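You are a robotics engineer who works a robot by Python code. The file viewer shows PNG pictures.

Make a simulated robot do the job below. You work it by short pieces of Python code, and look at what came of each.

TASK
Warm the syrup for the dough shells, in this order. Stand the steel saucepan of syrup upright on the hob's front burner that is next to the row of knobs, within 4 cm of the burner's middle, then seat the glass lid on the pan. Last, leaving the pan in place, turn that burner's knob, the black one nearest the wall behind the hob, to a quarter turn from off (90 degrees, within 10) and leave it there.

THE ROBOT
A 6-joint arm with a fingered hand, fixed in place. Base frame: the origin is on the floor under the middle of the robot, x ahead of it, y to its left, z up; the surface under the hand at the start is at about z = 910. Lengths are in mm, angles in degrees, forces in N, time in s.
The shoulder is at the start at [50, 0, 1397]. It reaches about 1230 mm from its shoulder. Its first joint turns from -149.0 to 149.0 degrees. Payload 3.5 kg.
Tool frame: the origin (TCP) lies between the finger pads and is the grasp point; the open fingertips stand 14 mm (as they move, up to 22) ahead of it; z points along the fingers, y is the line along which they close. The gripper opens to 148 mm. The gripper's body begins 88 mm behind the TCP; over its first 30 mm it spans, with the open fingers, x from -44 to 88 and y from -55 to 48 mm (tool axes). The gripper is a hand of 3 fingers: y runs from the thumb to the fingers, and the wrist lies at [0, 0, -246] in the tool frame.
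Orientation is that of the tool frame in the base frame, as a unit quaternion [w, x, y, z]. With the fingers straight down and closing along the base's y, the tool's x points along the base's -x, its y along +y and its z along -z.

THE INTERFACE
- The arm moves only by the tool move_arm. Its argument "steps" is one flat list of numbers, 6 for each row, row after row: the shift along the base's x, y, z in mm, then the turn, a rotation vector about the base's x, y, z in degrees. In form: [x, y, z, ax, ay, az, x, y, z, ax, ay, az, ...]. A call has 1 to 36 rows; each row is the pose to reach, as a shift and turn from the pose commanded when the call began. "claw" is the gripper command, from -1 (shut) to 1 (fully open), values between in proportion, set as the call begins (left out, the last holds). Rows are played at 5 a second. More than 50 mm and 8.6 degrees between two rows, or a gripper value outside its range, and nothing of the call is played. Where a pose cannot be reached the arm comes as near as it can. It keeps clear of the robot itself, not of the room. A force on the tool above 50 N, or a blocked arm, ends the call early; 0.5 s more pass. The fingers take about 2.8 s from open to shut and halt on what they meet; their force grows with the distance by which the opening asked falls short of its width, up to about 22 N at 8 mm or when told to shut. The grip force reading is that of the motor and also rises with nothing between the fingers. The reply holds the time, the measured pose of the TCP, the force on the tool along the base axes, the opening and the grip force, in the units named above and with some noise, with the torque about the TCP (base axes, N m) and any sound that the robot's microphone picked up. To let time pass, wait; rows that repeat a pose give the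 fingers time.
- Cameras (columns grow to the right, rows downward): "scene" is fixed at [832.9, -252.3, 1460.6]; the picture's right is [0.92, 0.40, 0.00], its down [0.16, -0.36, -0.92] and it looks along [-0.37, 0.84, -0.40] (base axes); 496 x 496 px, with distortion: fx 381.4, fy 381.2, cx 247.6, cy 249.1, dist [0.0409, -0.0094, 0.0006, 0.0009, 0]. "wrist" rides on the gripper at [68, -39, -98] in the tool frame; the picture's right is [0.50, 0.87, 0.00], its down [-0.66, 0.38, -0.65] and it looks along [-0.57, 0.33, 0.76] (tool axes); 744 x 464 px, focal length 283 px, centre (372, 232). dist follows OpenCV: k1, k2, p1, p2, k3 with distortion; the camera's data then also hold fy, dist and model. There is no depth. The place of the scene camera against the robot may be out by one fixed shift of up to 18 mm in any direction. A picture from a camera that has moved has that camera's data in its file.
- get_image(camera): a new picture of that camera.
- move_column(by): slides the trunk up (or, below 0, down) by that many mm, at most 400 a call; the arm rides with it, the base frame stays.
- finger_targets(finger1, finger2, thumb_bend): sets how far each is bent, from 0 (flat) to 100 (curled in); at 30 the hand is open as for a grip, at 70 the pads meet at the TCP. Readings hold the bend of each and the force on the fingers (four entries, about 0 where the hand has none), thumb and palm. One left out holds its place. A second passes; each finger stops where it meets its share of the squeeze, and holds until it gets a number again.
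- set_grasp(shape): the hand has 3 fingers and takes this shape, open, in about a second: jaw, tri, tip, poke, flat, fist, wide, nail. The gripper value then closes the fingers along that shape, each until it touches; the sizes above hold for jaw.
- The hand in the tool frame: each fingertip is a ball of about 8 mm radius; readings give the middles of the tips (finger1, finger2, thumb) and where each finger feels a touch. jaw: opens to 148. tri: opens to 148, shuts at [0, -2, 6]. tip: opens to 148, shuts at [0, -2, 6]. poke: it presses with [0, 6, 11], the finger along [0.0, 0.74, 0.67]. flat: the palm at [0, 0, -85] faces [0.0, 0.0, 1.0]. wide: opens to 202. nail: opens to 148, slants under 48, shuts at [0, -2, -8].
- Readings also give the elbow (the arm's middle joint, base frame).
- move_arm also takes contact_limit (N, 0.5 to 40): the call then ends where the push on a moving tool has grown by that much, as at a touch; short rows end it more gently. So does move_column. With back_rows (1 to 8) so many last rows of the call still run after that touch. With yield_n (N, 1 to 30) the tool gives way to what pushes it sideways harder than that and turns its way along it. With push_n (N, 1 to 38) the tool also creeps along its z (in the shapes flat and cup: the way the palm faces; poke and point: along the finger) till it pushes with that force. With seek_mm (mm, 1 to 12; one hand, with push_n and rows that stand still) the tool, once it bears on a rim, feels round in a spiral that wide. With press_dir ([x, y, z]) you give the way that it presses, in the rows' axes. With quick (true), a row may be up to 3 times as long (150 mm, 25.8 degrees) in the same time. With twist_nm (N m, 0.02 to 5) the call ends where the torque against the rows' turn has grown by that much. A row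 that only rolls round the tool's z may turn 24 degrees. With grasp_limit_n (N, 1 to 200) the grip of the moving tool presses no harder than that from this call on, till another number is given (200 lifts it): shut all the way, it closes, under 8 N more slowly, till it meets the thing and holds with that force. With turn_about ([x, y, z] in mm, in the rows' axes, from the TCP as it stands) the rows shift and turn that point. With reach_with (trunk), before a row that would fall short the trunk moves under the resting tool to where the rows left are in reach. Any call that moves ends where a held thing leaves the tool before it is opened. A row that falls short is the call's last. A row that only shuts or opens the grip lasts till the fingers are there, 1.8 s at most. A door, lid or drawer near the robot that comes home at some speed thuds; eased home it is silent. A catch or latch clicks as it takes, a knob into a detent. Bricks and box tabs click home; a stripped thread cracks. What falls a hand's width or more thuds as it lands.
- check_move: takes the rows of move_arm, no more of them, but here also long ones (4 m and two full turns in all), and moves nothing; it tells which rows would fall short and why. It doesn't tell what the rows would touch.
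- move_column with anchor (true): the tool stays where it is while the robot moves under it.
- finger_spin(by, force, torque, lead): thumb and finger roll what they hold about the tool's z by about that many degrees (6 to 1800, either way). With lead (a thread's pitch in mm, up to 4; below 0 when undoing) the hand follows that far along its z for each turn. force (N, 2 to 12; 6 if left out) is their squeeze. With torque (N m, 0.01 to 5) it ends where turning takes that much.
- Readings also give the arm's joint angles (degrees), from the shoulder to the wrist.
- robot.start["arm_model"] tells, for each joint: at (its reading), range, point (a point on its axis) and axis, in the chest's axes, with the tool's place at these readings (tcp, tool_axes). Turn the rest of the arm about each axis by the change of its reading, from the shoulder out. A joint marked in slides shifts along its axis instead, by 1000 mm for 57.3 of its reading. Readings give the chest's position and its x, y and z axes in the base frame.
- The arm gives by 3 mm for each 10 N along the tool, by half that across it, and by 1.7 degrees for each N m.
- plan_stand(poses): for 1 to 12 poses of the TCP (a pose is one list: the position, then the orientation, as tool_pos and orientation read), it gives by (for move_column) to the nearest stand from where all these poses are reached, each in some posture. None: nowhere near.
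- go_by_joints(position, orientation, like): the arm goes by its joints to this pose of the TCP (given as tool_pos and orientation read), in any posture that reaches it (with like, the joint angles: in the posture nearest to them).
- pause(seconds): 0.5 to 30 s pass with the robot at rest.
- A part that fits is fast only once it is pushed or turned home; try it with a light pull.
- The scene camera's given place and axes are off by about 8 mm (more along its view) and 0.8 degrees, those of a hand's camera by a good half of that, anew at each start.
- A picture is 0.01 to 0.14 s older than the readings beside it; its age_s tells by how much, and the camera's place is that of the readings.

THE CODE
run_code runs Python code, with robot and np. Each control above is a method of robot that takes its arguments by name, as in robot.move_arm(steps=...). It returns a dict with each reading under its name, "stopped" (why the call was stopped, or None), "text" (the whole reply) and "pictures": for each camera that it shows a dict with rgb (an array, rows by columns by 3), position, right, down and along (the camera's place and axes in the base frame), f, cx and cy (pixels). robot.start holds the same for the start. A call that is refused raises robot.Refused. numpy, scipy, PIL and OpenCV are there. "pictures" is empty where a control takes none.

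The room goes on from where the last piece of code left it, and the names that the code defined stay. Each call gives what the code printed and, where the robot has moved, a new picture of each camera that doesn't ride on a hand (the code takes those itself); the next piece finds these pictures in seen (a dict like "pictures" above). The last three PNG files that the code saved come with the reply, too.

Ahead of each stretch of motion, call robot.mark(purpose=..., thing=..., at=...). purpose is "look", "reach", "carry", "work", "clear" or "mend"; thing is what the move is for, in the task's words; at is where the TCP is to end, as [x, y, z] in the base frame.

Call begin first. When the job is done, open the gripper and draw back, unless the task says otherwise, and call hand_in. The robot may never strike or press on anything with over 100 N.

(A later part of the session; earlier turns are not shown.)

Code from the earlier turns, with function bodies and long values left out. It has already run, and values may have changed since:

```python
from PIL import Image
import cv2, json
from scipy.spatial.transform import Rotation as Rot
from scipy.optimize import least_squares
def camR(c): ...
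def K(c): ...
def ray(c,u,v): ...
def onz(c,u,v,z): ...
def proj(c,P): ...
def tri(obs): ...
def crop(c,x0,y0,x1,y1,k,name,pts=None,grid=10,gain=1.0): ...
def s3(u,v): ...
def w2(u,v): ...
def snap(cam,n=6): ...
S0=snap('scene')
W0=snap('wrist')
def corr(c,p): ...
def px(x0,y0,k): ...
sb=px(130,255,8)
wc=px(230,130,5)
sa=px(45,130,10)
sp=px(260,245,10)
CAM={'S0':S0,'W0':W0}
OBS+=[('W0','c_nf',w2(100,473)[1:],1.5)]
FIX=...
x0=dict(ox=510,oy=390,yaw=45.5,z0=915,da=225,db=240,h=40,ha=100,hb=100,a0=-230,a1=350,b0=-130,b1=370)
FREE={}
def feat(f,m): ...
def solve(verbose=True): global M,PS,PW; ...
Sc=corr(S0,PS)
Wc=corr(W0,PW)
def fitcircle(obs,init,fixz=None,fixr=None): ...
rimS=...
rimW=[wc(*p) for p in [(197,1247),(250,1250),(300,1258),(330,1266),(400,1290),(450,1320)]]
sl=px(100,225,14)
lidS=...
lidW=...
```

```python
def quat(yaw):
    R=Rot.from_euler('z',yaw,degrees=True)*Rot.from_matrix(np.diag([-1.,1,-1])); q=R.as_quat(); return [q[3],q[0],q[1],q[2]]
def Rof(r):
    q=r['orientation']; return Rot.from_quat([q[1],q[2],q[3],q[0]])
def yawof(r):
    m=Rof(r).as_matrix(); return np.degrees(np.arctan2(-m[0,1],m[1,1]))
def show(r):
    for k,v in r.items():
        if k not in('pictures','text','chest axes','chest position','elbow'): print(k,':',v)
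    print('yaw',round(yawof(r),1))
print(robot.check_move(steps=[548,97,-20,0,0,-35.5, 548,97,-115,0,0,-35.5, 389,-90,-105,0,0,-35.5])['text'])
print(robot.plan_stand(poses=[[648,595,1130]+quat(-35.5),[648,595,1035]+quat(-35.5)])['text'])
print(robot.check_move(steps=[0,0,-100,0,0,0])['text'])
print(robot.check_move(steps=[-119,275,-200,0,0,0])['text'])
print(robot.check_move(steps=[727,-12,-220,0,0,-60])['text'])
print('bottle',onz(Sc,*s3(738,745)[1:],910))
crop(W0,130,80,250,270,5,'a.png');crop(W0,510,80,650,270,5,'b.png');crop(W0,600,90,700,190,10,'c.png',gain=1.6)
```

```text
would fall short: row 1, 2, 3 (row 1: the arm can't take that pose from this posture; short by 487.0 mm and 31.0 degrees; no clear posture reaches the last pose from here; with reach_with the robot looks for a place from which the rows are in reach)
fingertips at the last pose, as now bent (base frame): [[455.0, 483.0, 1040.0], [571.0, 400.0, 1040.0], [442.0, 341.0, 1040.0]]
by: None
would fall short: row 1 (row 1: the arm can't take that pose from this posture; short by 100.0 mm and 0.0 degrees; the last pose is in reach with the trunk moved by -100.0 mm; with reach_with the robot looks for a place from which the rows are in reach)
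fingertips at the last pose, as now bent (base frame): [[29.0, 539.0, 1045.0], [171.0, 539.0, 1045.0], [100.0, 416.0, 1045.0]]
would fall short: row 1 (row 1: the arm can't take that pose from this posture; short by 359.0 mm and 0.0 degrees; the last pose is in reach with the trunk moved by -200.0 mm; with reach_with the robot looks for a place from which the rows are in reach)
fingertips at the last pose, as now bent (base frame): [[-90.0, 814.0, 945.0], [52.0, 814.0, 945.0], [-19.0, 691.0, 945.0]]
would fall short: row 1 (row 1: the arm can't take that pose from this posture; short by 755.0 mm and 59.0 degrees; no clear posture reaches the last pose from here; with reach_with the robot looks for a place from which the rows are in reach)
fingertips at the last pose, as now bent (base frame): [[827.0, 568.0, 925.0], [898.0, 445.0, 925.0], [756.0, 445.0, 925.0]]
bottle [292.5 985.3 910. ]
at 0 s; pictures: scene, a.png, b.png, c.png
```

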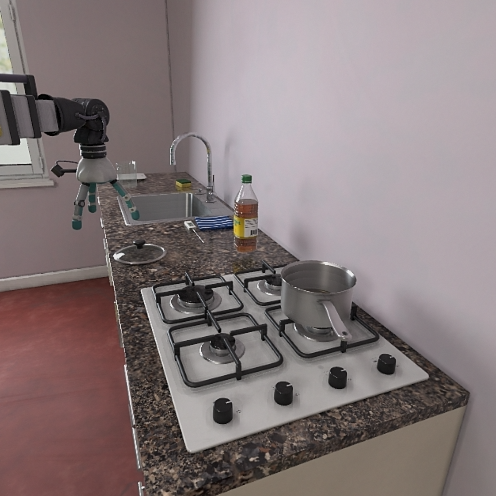

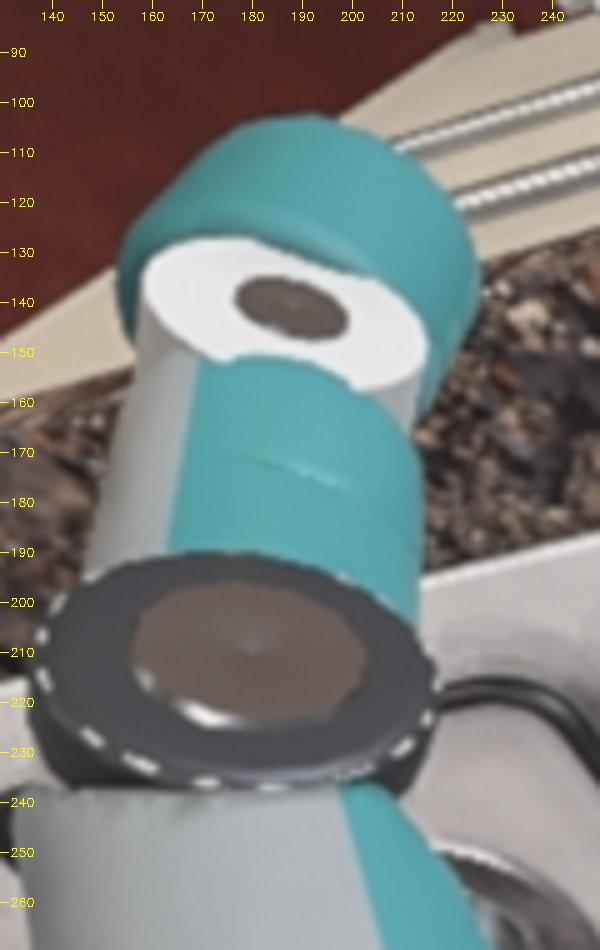

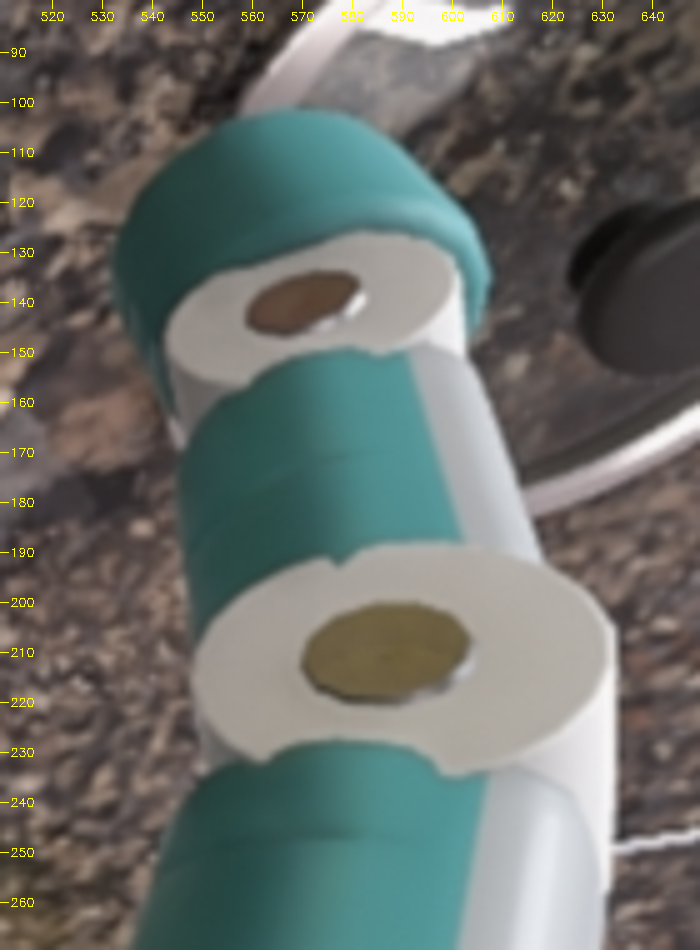

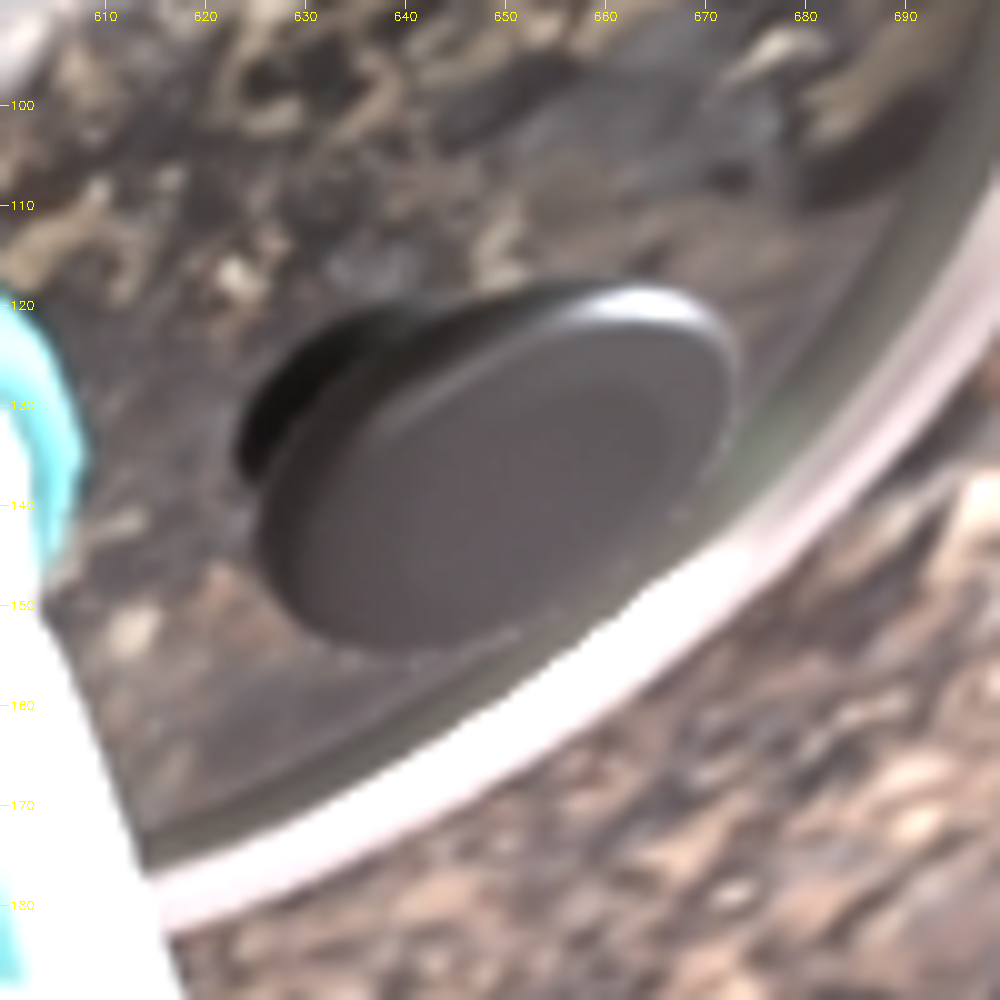

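```python
for st in ([548,97,0,0,0,-35.5],[0,0,-5,0,0,0],[0,0,-10,0,0,0],[0,0,-20,0,0,0],[0,0,-40,0,0,0],[0,0,20,0,0,0],[727,-12,0,0,0,-60],[-119,275,0,0,0,0]):
    print(st,robot.check_move(steps=st)['text'].split('\n')[0])
for p in ([648,595,1035],[827,485,935],[-19,773,950],[489,408,1090]):
    print(p,robot.plan_stand(poses=[p+quat(-35.5)])['text'])
```

```text
[548, 97, 0, 0, 0, -35.5] every row is in reach
[0, 0, -5, 0, 0, 0] would fall short: row 1 (row 1: the arm can't take that pose from this posture; short by 5.0 mm and 0.0 degrees; no clear posture reaches the last pose from here; with reach_with the robot looks for a place from which the rows are in reach)
[0, 0, -10, 0, 0, 0] would fall short: row 1 (row 1: the arm can't take that pose from this posture; short by 10.0 mm and 0.0 degrees; no clear posture reaches the last pose from here; with reach_with the robot looks for a place from which the rows are in reach)
[0, 0, -20, 0, 0, 0] would fall short: row 1 (row 1: the arm can't take that pose from this posture; short by 20.0 mm and 0.0 degrees; no clear posture reaches the last pose from here; with reach_with the robot looks for a place from which the rows are in reach)
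[0, 0, -40, 0, 0, 0] would fall short: row 1 (row 1: the arm can't take that pose from this posture; short by 40.0 mm and 0.0 degrees; no clear posture reaches the last pose from here; with reach_with the robot looks for a place from which the rows are in reach)
[0, 0, 20, 0, 0, 0] would fall short: row 1 (row 1: the arm can't take that pose from this posture; short by 20.0 mm and 0.0 degrees; no clear posture reaches the last pose from here; with reach_with the robot looks for a place from which the rows are in reach)
[727, -12, 0, 0, 0, -60] every row is in reach
[-119, 275, 0, 0, 0, 0] every row is in reach
[648, 595, 1035] by: None
[827, 485, 935] by: None
[-19, 773, 950] by: -200.0
[489, 408, 1090] by: None
at 0 s; pictures: scene
```

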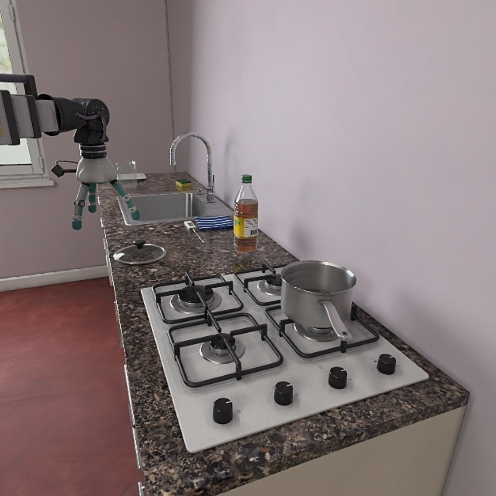

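```python
def prof(n,ramp=.3):
    t=(np.arange(n*20)+.5)/(n*20); v=np.minimum(1,np.minimum(t,1-t)/ramp); v=.5-.5*np.cos(np.pi*v)
    s=np.cumsum(v)/v.sum(); return s[19::20]
def rows(d,dyaw=0,vmax=44,wmax=8,nmin=2,ramp=.3):
    d=np.array(d,float)
    for n in range(nmin,37):
        s=prof(n,ramp); ds=np.diff(np.r_[0,s]).max()
        if ds*np.linalg.norm(d)<=vmax and ds*abs(dyaw)<=wmax: break
    return [float(x) for k in s for x in (*(d*k),0,0,dyaw*k)]
def brief(r):
    print('t',r['time'],'pos',r['tool_pos'],'yaw',round(yawof(r),1),'F',r['contact_force'],'T',r['ft_torque'],'w',r['width'],'g',r['grasp_force'],'ff',r['finger forces'],'stopped',r['stopped'])
robot.mark(purpose='reach',thing='steel saucepan of syrup',at=[648,595,1045])
r=robot.move_arm(steps=rows([548,97,0],-35.5)); print(r['text'])
W1=snap('wrist'); S1=snap('scene'); R1=r
Image.fromarray(W1['rgb']).resize((1488,928),Image.LANCZOS).save('w.png')
crop(S1,250,120,400,350,6,'s.png')
```

```text
time: 4.2
tool_pos: [648.7, 595.2, 1152.2]
orientation: [-0.002, 0.305, 0.952, 0.0]
contact_force: [0.4, 0.7, 0.1]
ft_torque: [0.0, 0.01, -0.02]
width: 147.8
grasp_force: 0.1
shape: jaw
bend: [30.0, 30.0, 30.0]
finger forces: [0.2, 0.0, 0.0, 0.0, 0.1, 0.0]
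fingertips: [[70.8, 41.5, 5.6], [-71.0, 40.7, 5.9], [-0.3, -82.4, 6.2]]
joint angles: [-44.7, 0.0, 11.6, 11.6, 0.3, -90.2, -9.8]
elbow: [577.7, 523.0, 1398.8]
joints allow a turn about the tool's z of: [180.0, -160.0]
trunk travel left (down, up): [-912.0, 58.0]
chest position: [-0.4, -0.7, 1396.5]
chest axes: [[1.0, 0.0, 0.0], [0.0, 1.0, -0.0001], [0.0, 0.0001, 1.0]]
at 4 s; pictures: scene, w.png, s.png
```

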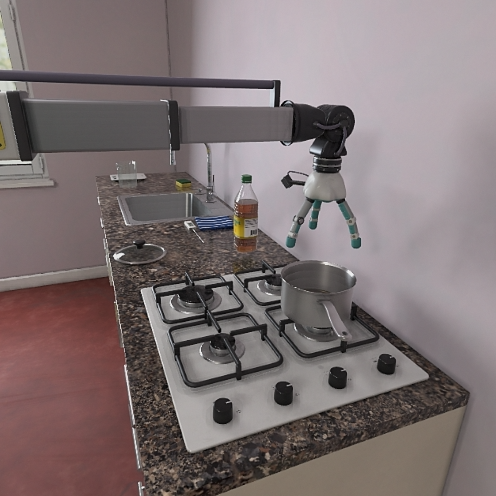

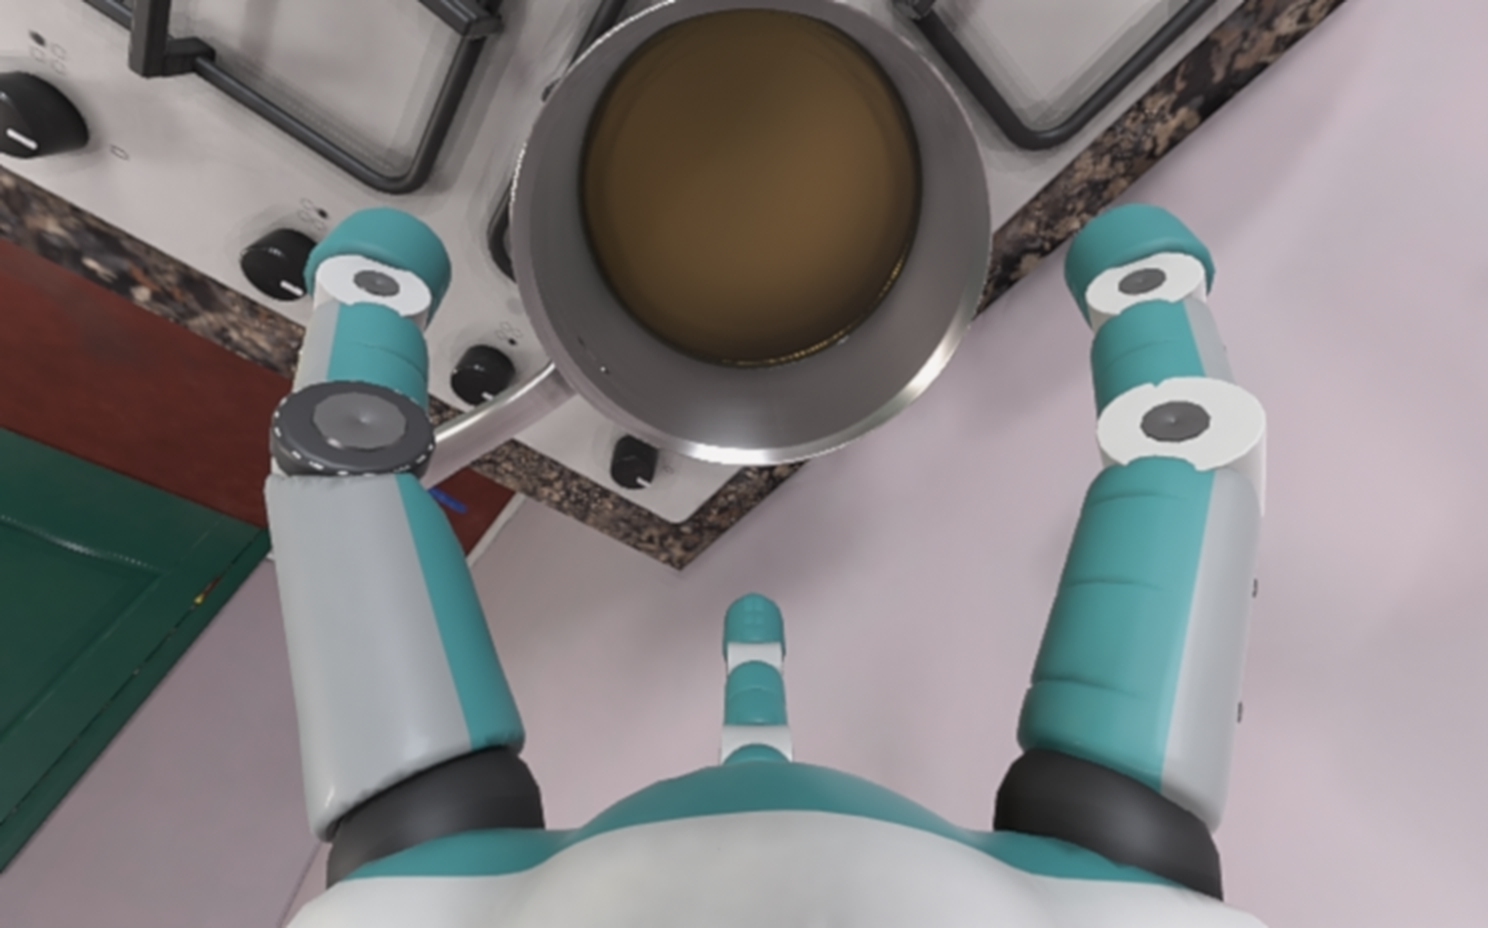

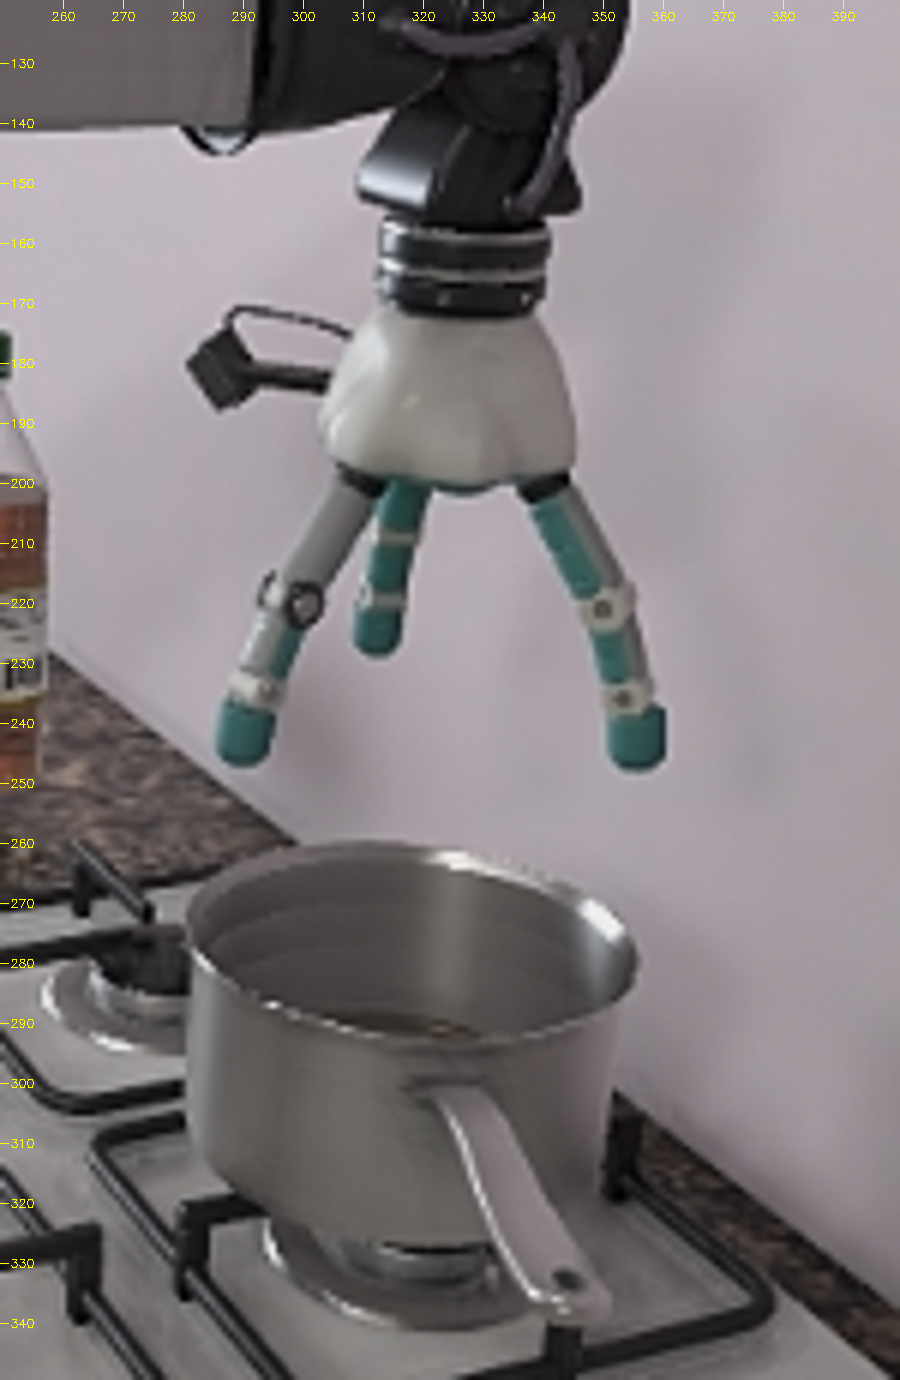

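```python
crop(W1,0,0,200,170,7,'a.png',gain=1.3); crop(W1,200,130,400,300,7,'b.png',gain=1.3); crop(S0,200,345,410,435,7,'c.png',gain=1.5)
```

```text
at 4 s; pictures: a.png, b.png, c.png
```

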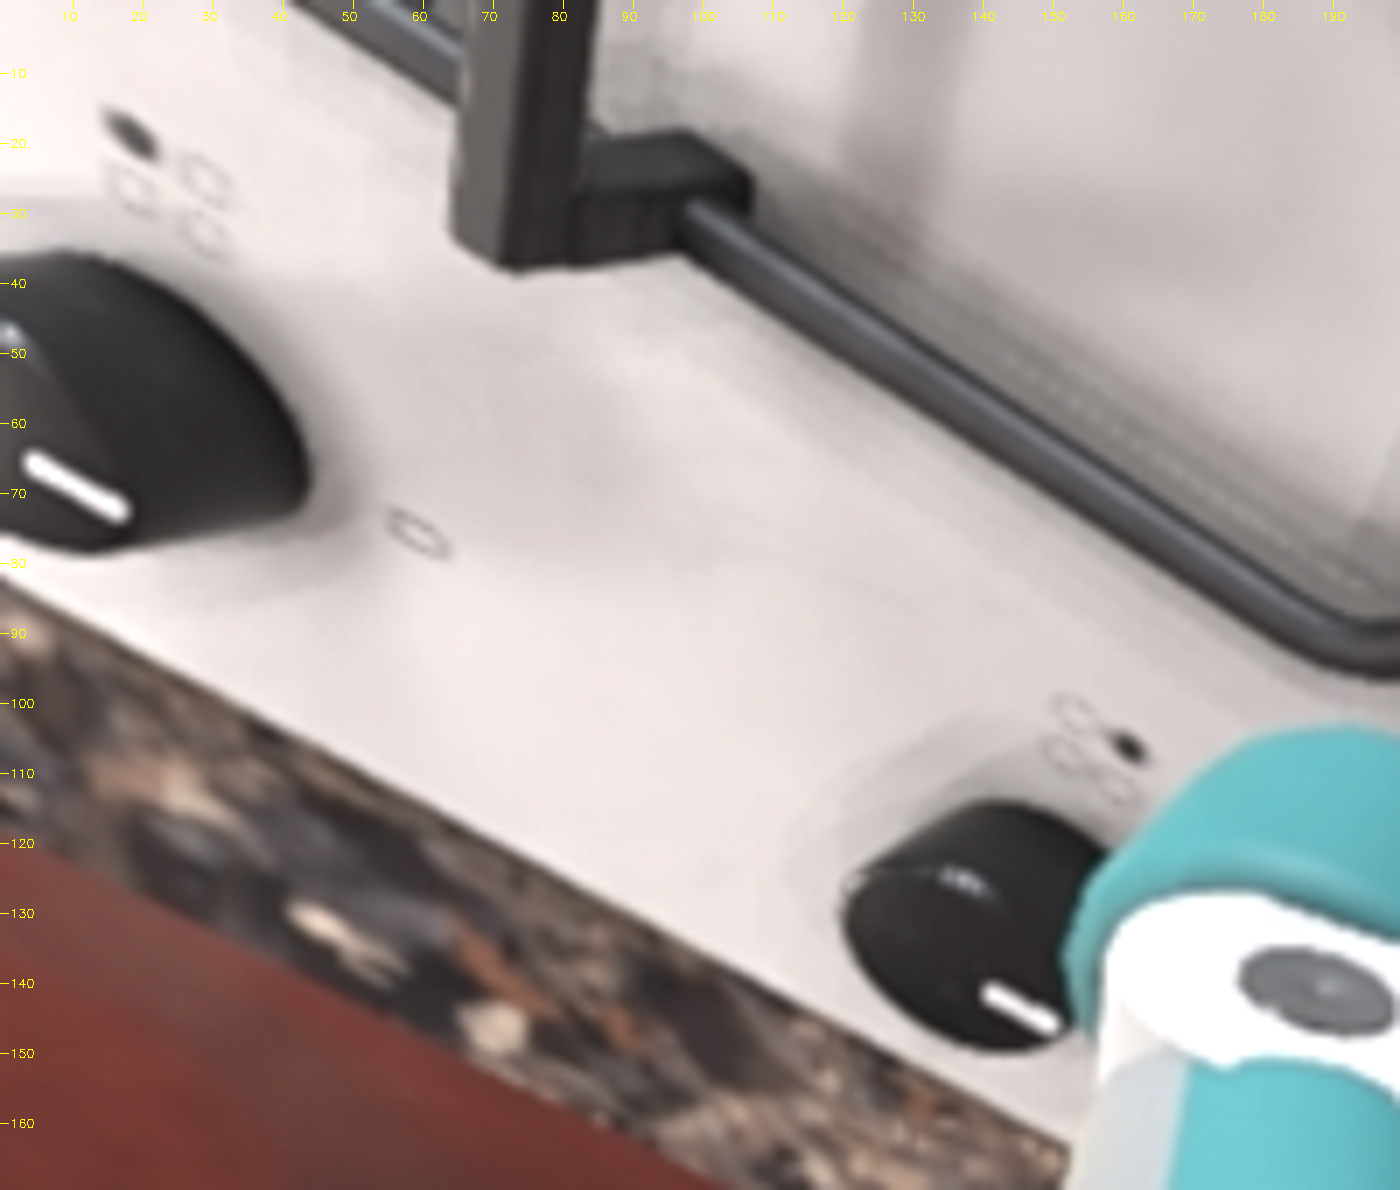

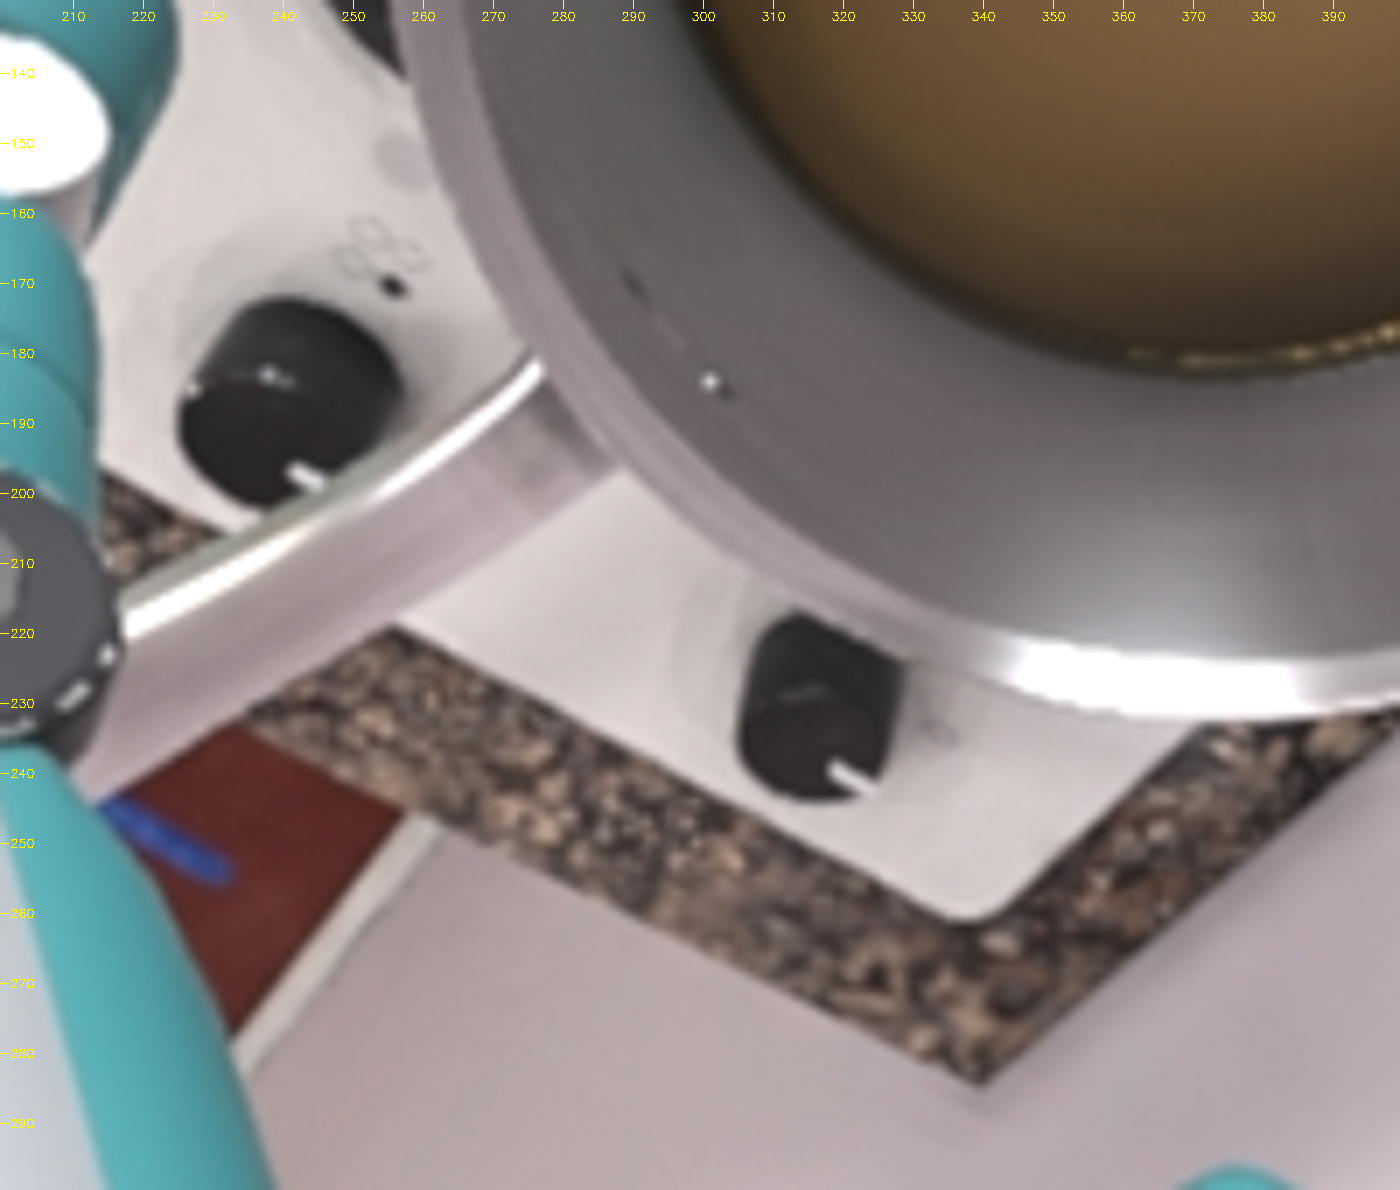

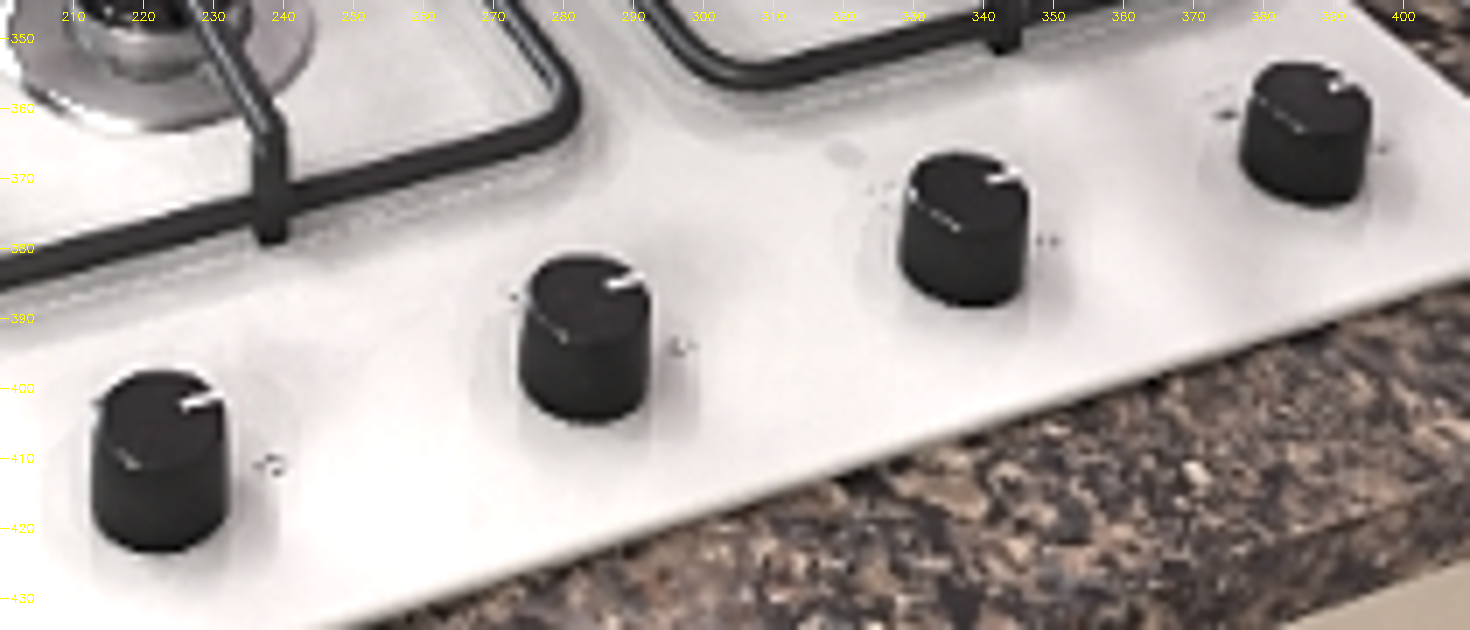

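```python
CAM['W1']=W1; CAM['S1']=S1
wa=px(0,0,7); wb=px(200,130,7); sk=px(200,345,7); s1=px(250,120,6)
def addfree(f,obs):
    P,_=tri([(corr(CAM[c],PS if c[0]=='S' else PW),*uv) for c,uv in obs]); FREE[f]=1
    for k,v in zip('xyz',P): x0[f+k]=v
    for c,uv in obs: OBS.append((c,f,uv,.5))
addfree('m1',[('S0',sk(202,401)),('W1',wa(77,487))])
addfree('m2',[('S0',sk(626,282)),('W1',wa(1022,1009))])
addfree('m4',[('S0',sk(1341,85)),('W1',wb(853,779))])
addfree('o1',[('S0',sk(271,465)),('W1',wa(419,534))])
addfree('o4',[('S0',sk(1383,147)),('W1',wb(936,734))])
addfree('spot',[('S0',sk(845,153)),('W1',wb(405,160))])
addfree('wcorner',[('S0',s3(1408,1178)[1:]),('W1',wb(982,1086))])
OBS+=[('W1','c_nb',wb(975,937),1.),('W1','FN-a0',wa(700,175),1.5),('W1','FN-a1',wa(490,255),1.5)]
def tips(r): return Rof(r).apply(np.array(r['fingertips']))+r['tool_pos']
T1=tips(R1)
FIX+=[('S1',T1[0],s1(378,630),.6),('S1',T1[1],s1(638,742),.6),('S1',T1[2],s1(243,738),.6)]
solve()
Sc=corr(S0,PS); Wc=corr(W0,PW); W1c=corr(W1,PW)
for f in ('FN','BN','m1','m2','m4','o1','o4','wcorner'): print(f,feat(f,M))
rimW1=[w2(*p)[1:] for p in [(660,4),(600,42),(550,97),(520,160),(510,220),(825,0),(900,38),(955,105),(985,180),(991,240),(980,305),(940,378),(880,427),(820,453)]]+[wb(*p) for p in [(397,0),(440,175),(530,345),(620,468),(760,580),(900,655),(1100,710),(1250,720)]]
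print('rim W1 only',[fitcircle([(W1c,rimW1)],[650,595,z,88],fixz=z) for z in (1040,1050)])
print('rim',fitcircle([(Sc,rimS),(Wc,rimW),(W1c,rimW1)],[650,595,1045,88]))
syr=[w2(*p)[1:] for p in [(750,9),(660,35),(600,100),(580,180),(600,270),(660,338),(750,366),(840,338),(900,272),(922,185),(900,100),(840,35)]]
print('syrup',fitcircle([(W1c,syr)],[650,595,980,80],fixr=80))
print('lid',fitcircle([(Sc,lidS),(Wc,lidW)],[0,750,915,85]))
print('handle end',tri([(Sc,*sp(860,930)),(Wc,*w2(280,788)[1:])]))
```

```text
PS [-1.91, 1.44, 33.87, -1.19, -0.47, 0.92] PW [0.16, 0.14, -7.7, -0.13, 0.03, -0.12]
{'ox': (np.float64(491.9), np.float64(1.4)), 'oy': (np.float64(409.2), np.float64(2.4)), 'yaw': (np.float64(45.2), np.float64(0.2)), 'z0': (np.float64(912.0), np.float64(2.0)), 'da': (np.float64(232.8), np.float64(1.1)), 'db': (np.float64(249.6), np.float64(1.4)), 'h': (np.float64(39.2), np.float64(0.8)), 'ha': (np.float64(102.5), np.float64(0.6)), 'hb': (np.float64(101.4), np.float64(0.7)), 'a0': (np.float64(-233.4), np.float64(1.9)), 'a1': (np.float64(358.4), np.float64(1.6)), 'b0': (np.float64(-134.8), np.float64(1.4)), 'b1': (np.float64(373.5), np.float64(2.6)), 'm1x': (np.float64(588.0), np.float64(1.5)), 'm1y': (np.float64(245.8), np.float64(2.2)), 'm1z': (np.float64(941.0), np.float64(2.1)), 'm2x': (np.float64(672.5), np.float64(1.3)), 'm2y': (np.float64(330.7), np.float64(2.4)), 'm2z': (np.float64(941.0), np.float64(2.1)), 'm4x': (np.float64(840.5), np.float64(1.4)), 'm4y': (np.float64(500.3), np.float64(2.9)), 'm4z': (np.float64(941.4), np.float64(2.3)), 'o1x': (np.float64(601.1), np.float64(1.5)), 'o1y': (np.float64(260.1), np.float64(2.2)), 'o1z': (np.float64(912.5), np.float64(2.3)), 'o4x': (np.float64(854.3), np.float64(1.6)), 'o4y': (np.float64(513.1), np.float64(3.0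)), 'o4z': (np.float64(913.4), np.float64(2.5)), 'spotx': (np.float64(707.3), np.float64(1.2)), 'spoty': (np.float64(441.9), np.float64(2.6)), 'spotz': (np.float64(912.8), np.float64(2.3)), 'wcornerx': (np.float64(987.8), np.float64(1.9)), 'wcornery': (np.float64(499.9), np.float64(3.2)), 'wcornerz': (np.float64(906.2), np.float64(2.6))}
rms 0.7830422813854924 [('S0', 'BN-b1', array([0.5, 2. ])), ('W0', 'FF-b1', array([-1. , -2.4])), ('W0', 'c_nf', array([-2. ,  1.9]))] [ 0.2  0.5 -1.3  0.2 -0.2  0.6  1.4 -0.3 -0.8 -0.4  0.9 -0.4]
FN [491.9 409.2 912. ]
BN [667.7 586.4 912. ]
m1 [588.  245.8 941. ]
m2 [672.5 330.7 941. ]
m4 [840.5 500.3 941.4]
o1 [601.1 260.1 912.5]
o4 [854.3 513.1 913.4]
wcorner [987.8 499.9 906.2]
rim W1 only [(array([ 657.5,  596.8, 1040. ,   91.8]), np.float64(0.7024585993053212)), (array([ 653.2,  597.1, 1050. ,   87.5]), np.float64(0.7024585952052331))]
rim (array([ 654.8,  597. , 1046. ,   89.1]), np.float64(0.6582184091521586))
syrup (array([651.9, 597.9, 973. ,  80. ]), np.float64(0.5821914433347751))
lid (array([-16.2, 778.9, 914.2,  91.9]), np.float64(0.8881506786559107))
handle end (array([ 758.3,  364.3, 1048.8]), [1.6, 1.6])
at 4 s; pictures: none, as the robot has not moved
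```

```python
robot.mark(purpose='reach',thing='steel saucepan of syrup',at=[654.5,597,1035])
r=robot.set_grasp(shape='wide'); brief(r); print(r['fingertips'],r['bend'])
r=robot.move_arm(steps=rows([6,2,0])); brief(r)
r=robot.move_column(by=1035-r['tool_pos'][2]); print(r['text'])
W2=snap('wrist'); S2=snap('scene'); R2=r
Image.fromarray(W2['rgb']).resize((1488,928),Image.LANCZOS).save('w.png')
crop(S2,250,200,400,350,8,'s.png')
```

```text
t 5.1 pos [648.6, 595.3, 1152.1] yaw -35.4 F [0.1, -0.4, 0.0] T [0.03, 0.02, 0.04] w 201.8 g 0.0 ff [0.1, 0.0, 0.0, 0.0, 0.0, 0.1] stopped None
[[94.4, 54.7, -11.6], [-95.2, 55.1, -12.1], [0.4, -109.6, -13.2]] [5.0, 5.0, 0.0]
t 6.0 pos [653.7, 596.8, 1151.0] yaw -35.4 F [0.4, 1.3, 0.3] T [-0.02, -0.01, 0.0] w 202.3 g 0.1 ff [0.1, 0.0, 0.0, 0.0, 0.1, 0.1] stopped None
time: 7.7
tool_pos: [655.0, 597.5, 1034.1]
orientation: [-0.003, 0.304, 0.953, 0.0]
contact_force: [-0.1, 0.0, -0.1]
ft_torque: [0.0, 0.01, -0.01]
width: 202.3
grasp_force: 0.2
shape: wide
bend: [4.0, 4.0, 0.0]
finger forces: [0.1, 0.1, 0.1, 0.0, 0.0, 0.1]
fingertips: [[95.4, 55.3, -12.2], [-96.2, 54.7, -11.8], [0.3, -108.0, -14.2]]
joint angles: [-44.6, 0.0, 11.7, 11.7, 0.3, -90.1, -10.0]
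elbow: [582.6, 525.4, 1280.7]
trunk travel left (down, up): [-796.0, 174.0]
chest position: [-0.3, 0.2, 1280.3]
chest axes: [[1.0, 0.0, -0.0002], [0.0, 1.0, -0.0004], [0.0002, 0.0004, 1.0]]
at 8 s; pictures: scene, w.png, s.png
```

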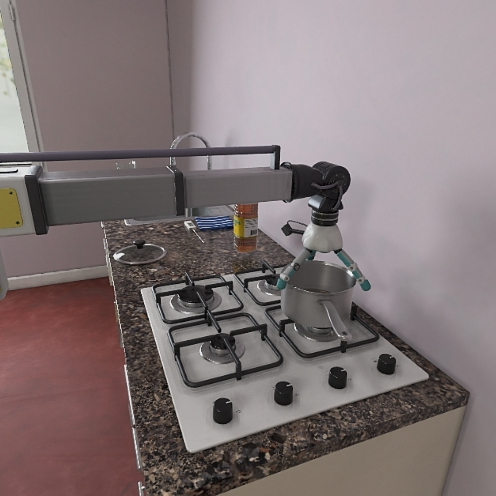

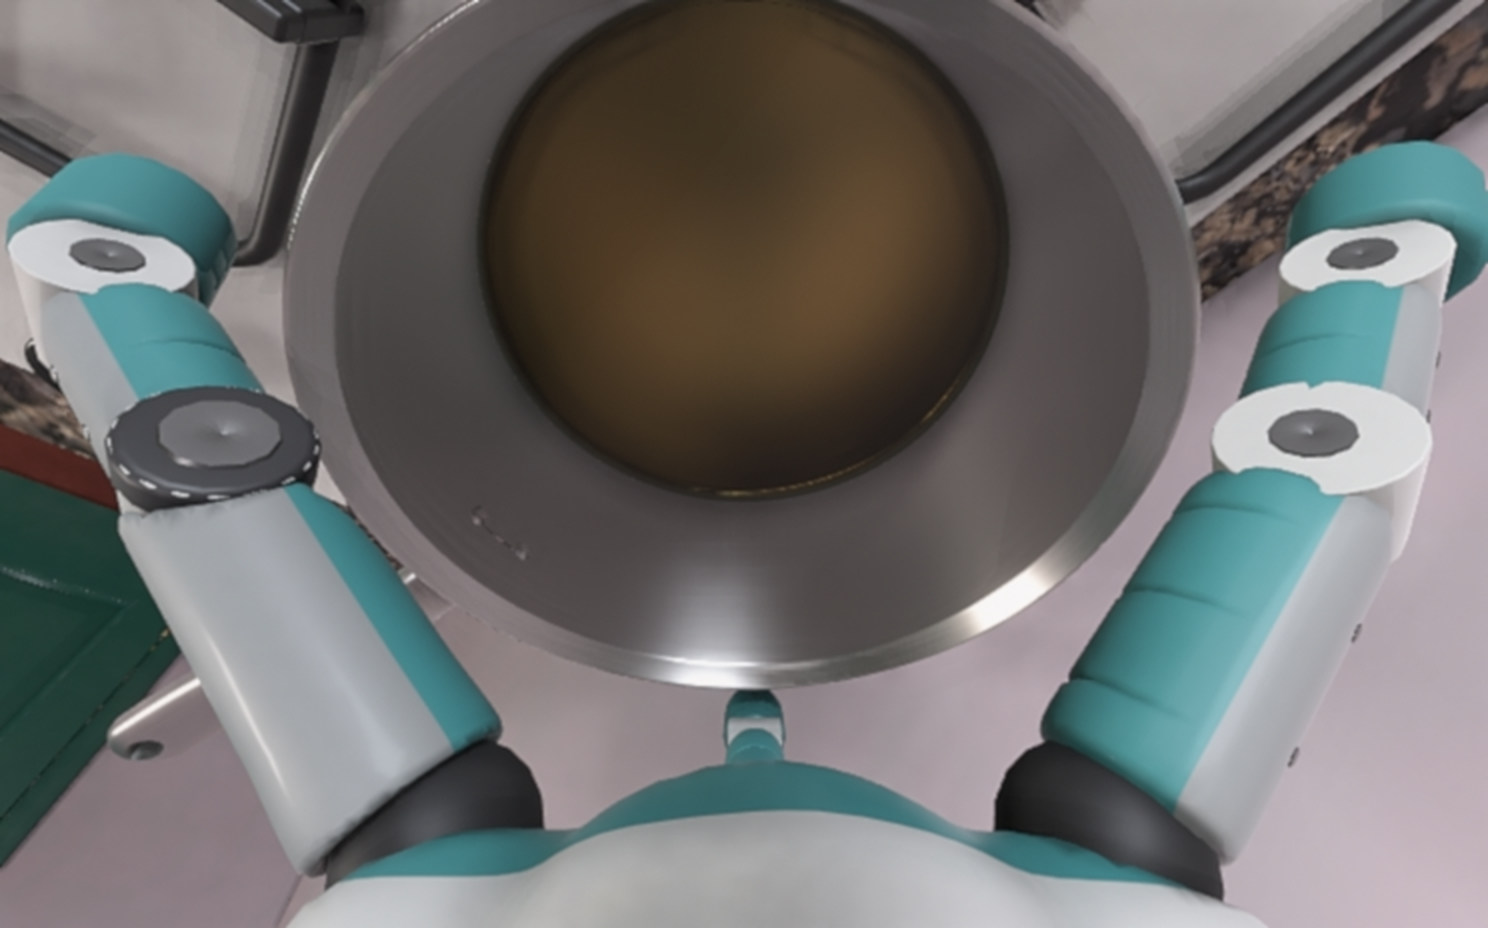

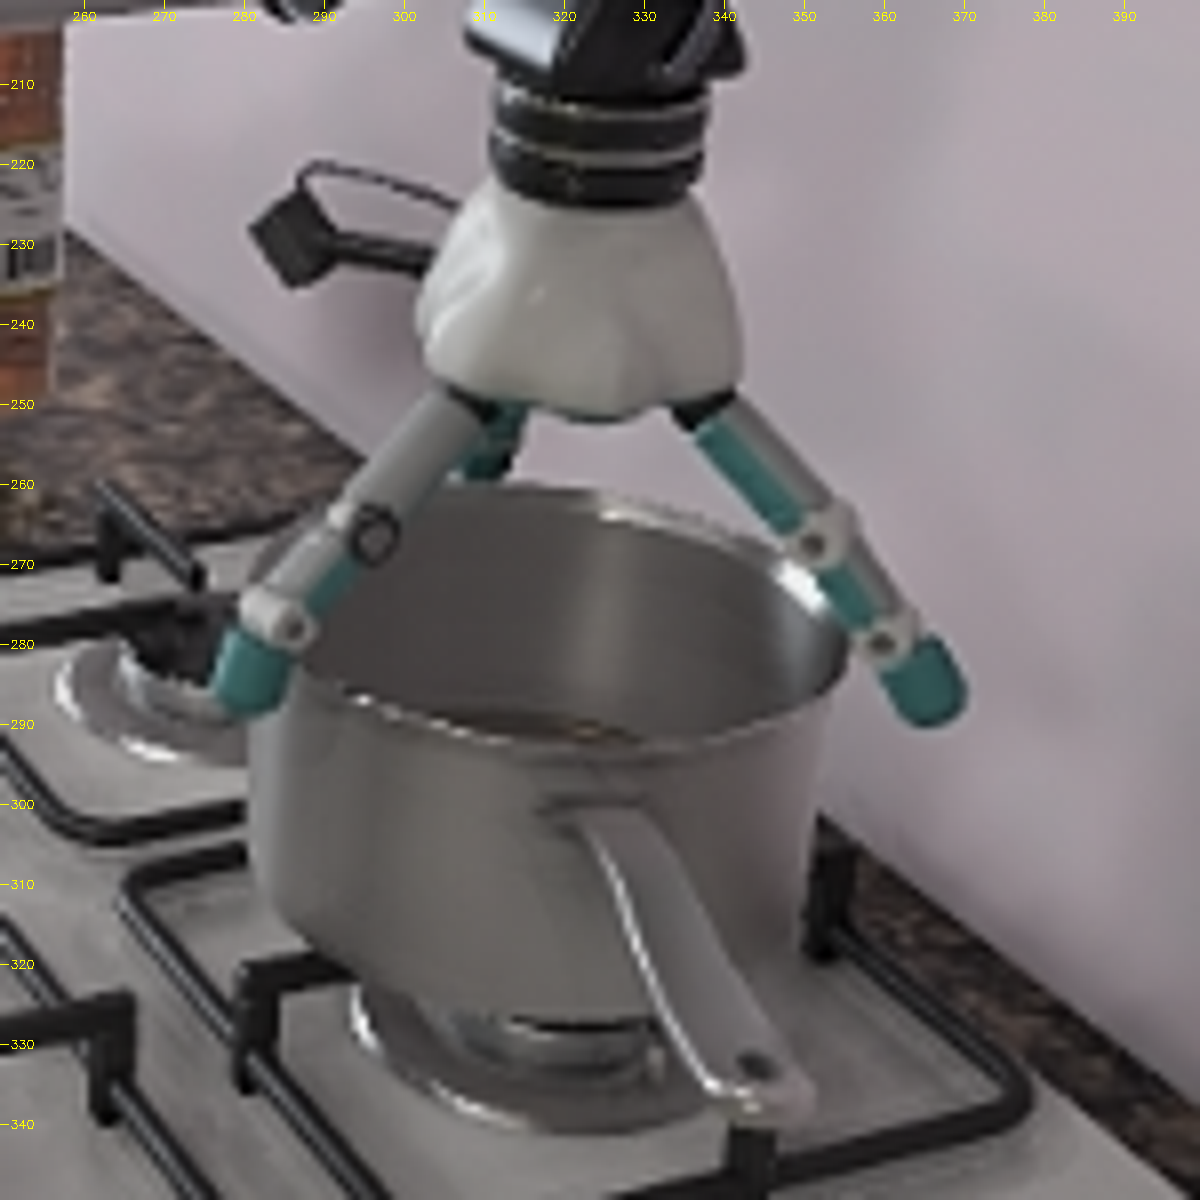

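```python
W2c=corr(W2,PW)
rimW2=[w2(*p)[1:] for p in [(470,4),(380,75),(310,175),(283,290),(296,385),(350,515),(470,615),(600,669),(745,688),(900,662),(1040,598),(1140,497),(1188,390),(1201,300),(1185,195),(1130,95),(1060,18)]]
print('W1+W2',fitcircle([(W1c,rimW1),(W2c,rimW2)],[650,595,1045,88]))
print('all',fitcircle([(Sc,rimS),(Wc,rimW),(W1c,rimW1),(W2c,rimW2)],[650,595,1045,88]))
print(tips(R2)); s2=px(250,200,8)
print(proj(Sc,tips(R2)),s2(928,690),s2(250,683))
```

```text
W1+W2 (array([ 653. ,  597.4, 1048.8,   88.1]), np.float64(1.4096144142958935))
all (array([ 653.8,  597.3, 1047.5,   89. ]), np.float64(1.2768465281010428))
[[ 609.3  697.8 1046.7]
 [ 765.2  586.4 1045.3]
 [ 592.3  509.6 1048.5]]
[[310.6 256.8]
 [365.8 287.2]
 [281.8 284.7]] (365.5, 285.75) (280.75, 284.875)
at 8 s; pictures: none, as the robot has not moved
```

```python
r=robot.move_arm(steps=[0.]*6*4,claw=-1); print(r['text'])
W3=snap('wrist',3); S3=snap('scene',3); R3=r
Image.fromarray(W3['rgb']).resize((1488,928),Image.LANCZOS).save('w.png')
crop(S3,250,200,400,350,8,'s.png')
```

```text
time: 9.6
tool_pos: [654.3, 596.8, 1036.2]
orientation: [-0.003, 0.305, 0.952, -0.001]
contact_force: [0.7, 0.8, 8.4]
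mean force: [0.61, -0.15, 2.61]
ft_torque: [-0.08, 0.09, -0.1]
width: 180.0
grasp_force: 21.9
shape: wide
bend: [21.0, 21.0, 13.0]
finger forces: [22.6, 21.7, 0.1, 0.0, 22.3, 0.0]
fingertips: [[79.8, 47.0, -2.2], [-81.4, 46.9, -3.5], [-0.3, -97.4, -4.4]]
touch: [[74.5, 43.3, -14.3], [-75.2, 42.6, -14.6], [0.1, -90.1, -14.6]]
joint angles: [-44.6, 0.0, 11.8, 11.8, 0.2, -90.2, -9.9]
elbow: [586.6, 526.0, 1281.8]
joints allow a turn about the tool's z of: [180.0, -160.0]
trunk travel left (down, up): [-796.0, 174.0]
chest position: [-0.0, -0.1, 1281.2]
chest axes: [[1.0, -0.0001, 0.0004], [0.0001, 1.0, 0.0003], [-0.0004, -0.0003, 1.0]]
at 10 s; pictures: scene, w.png, s.png
```

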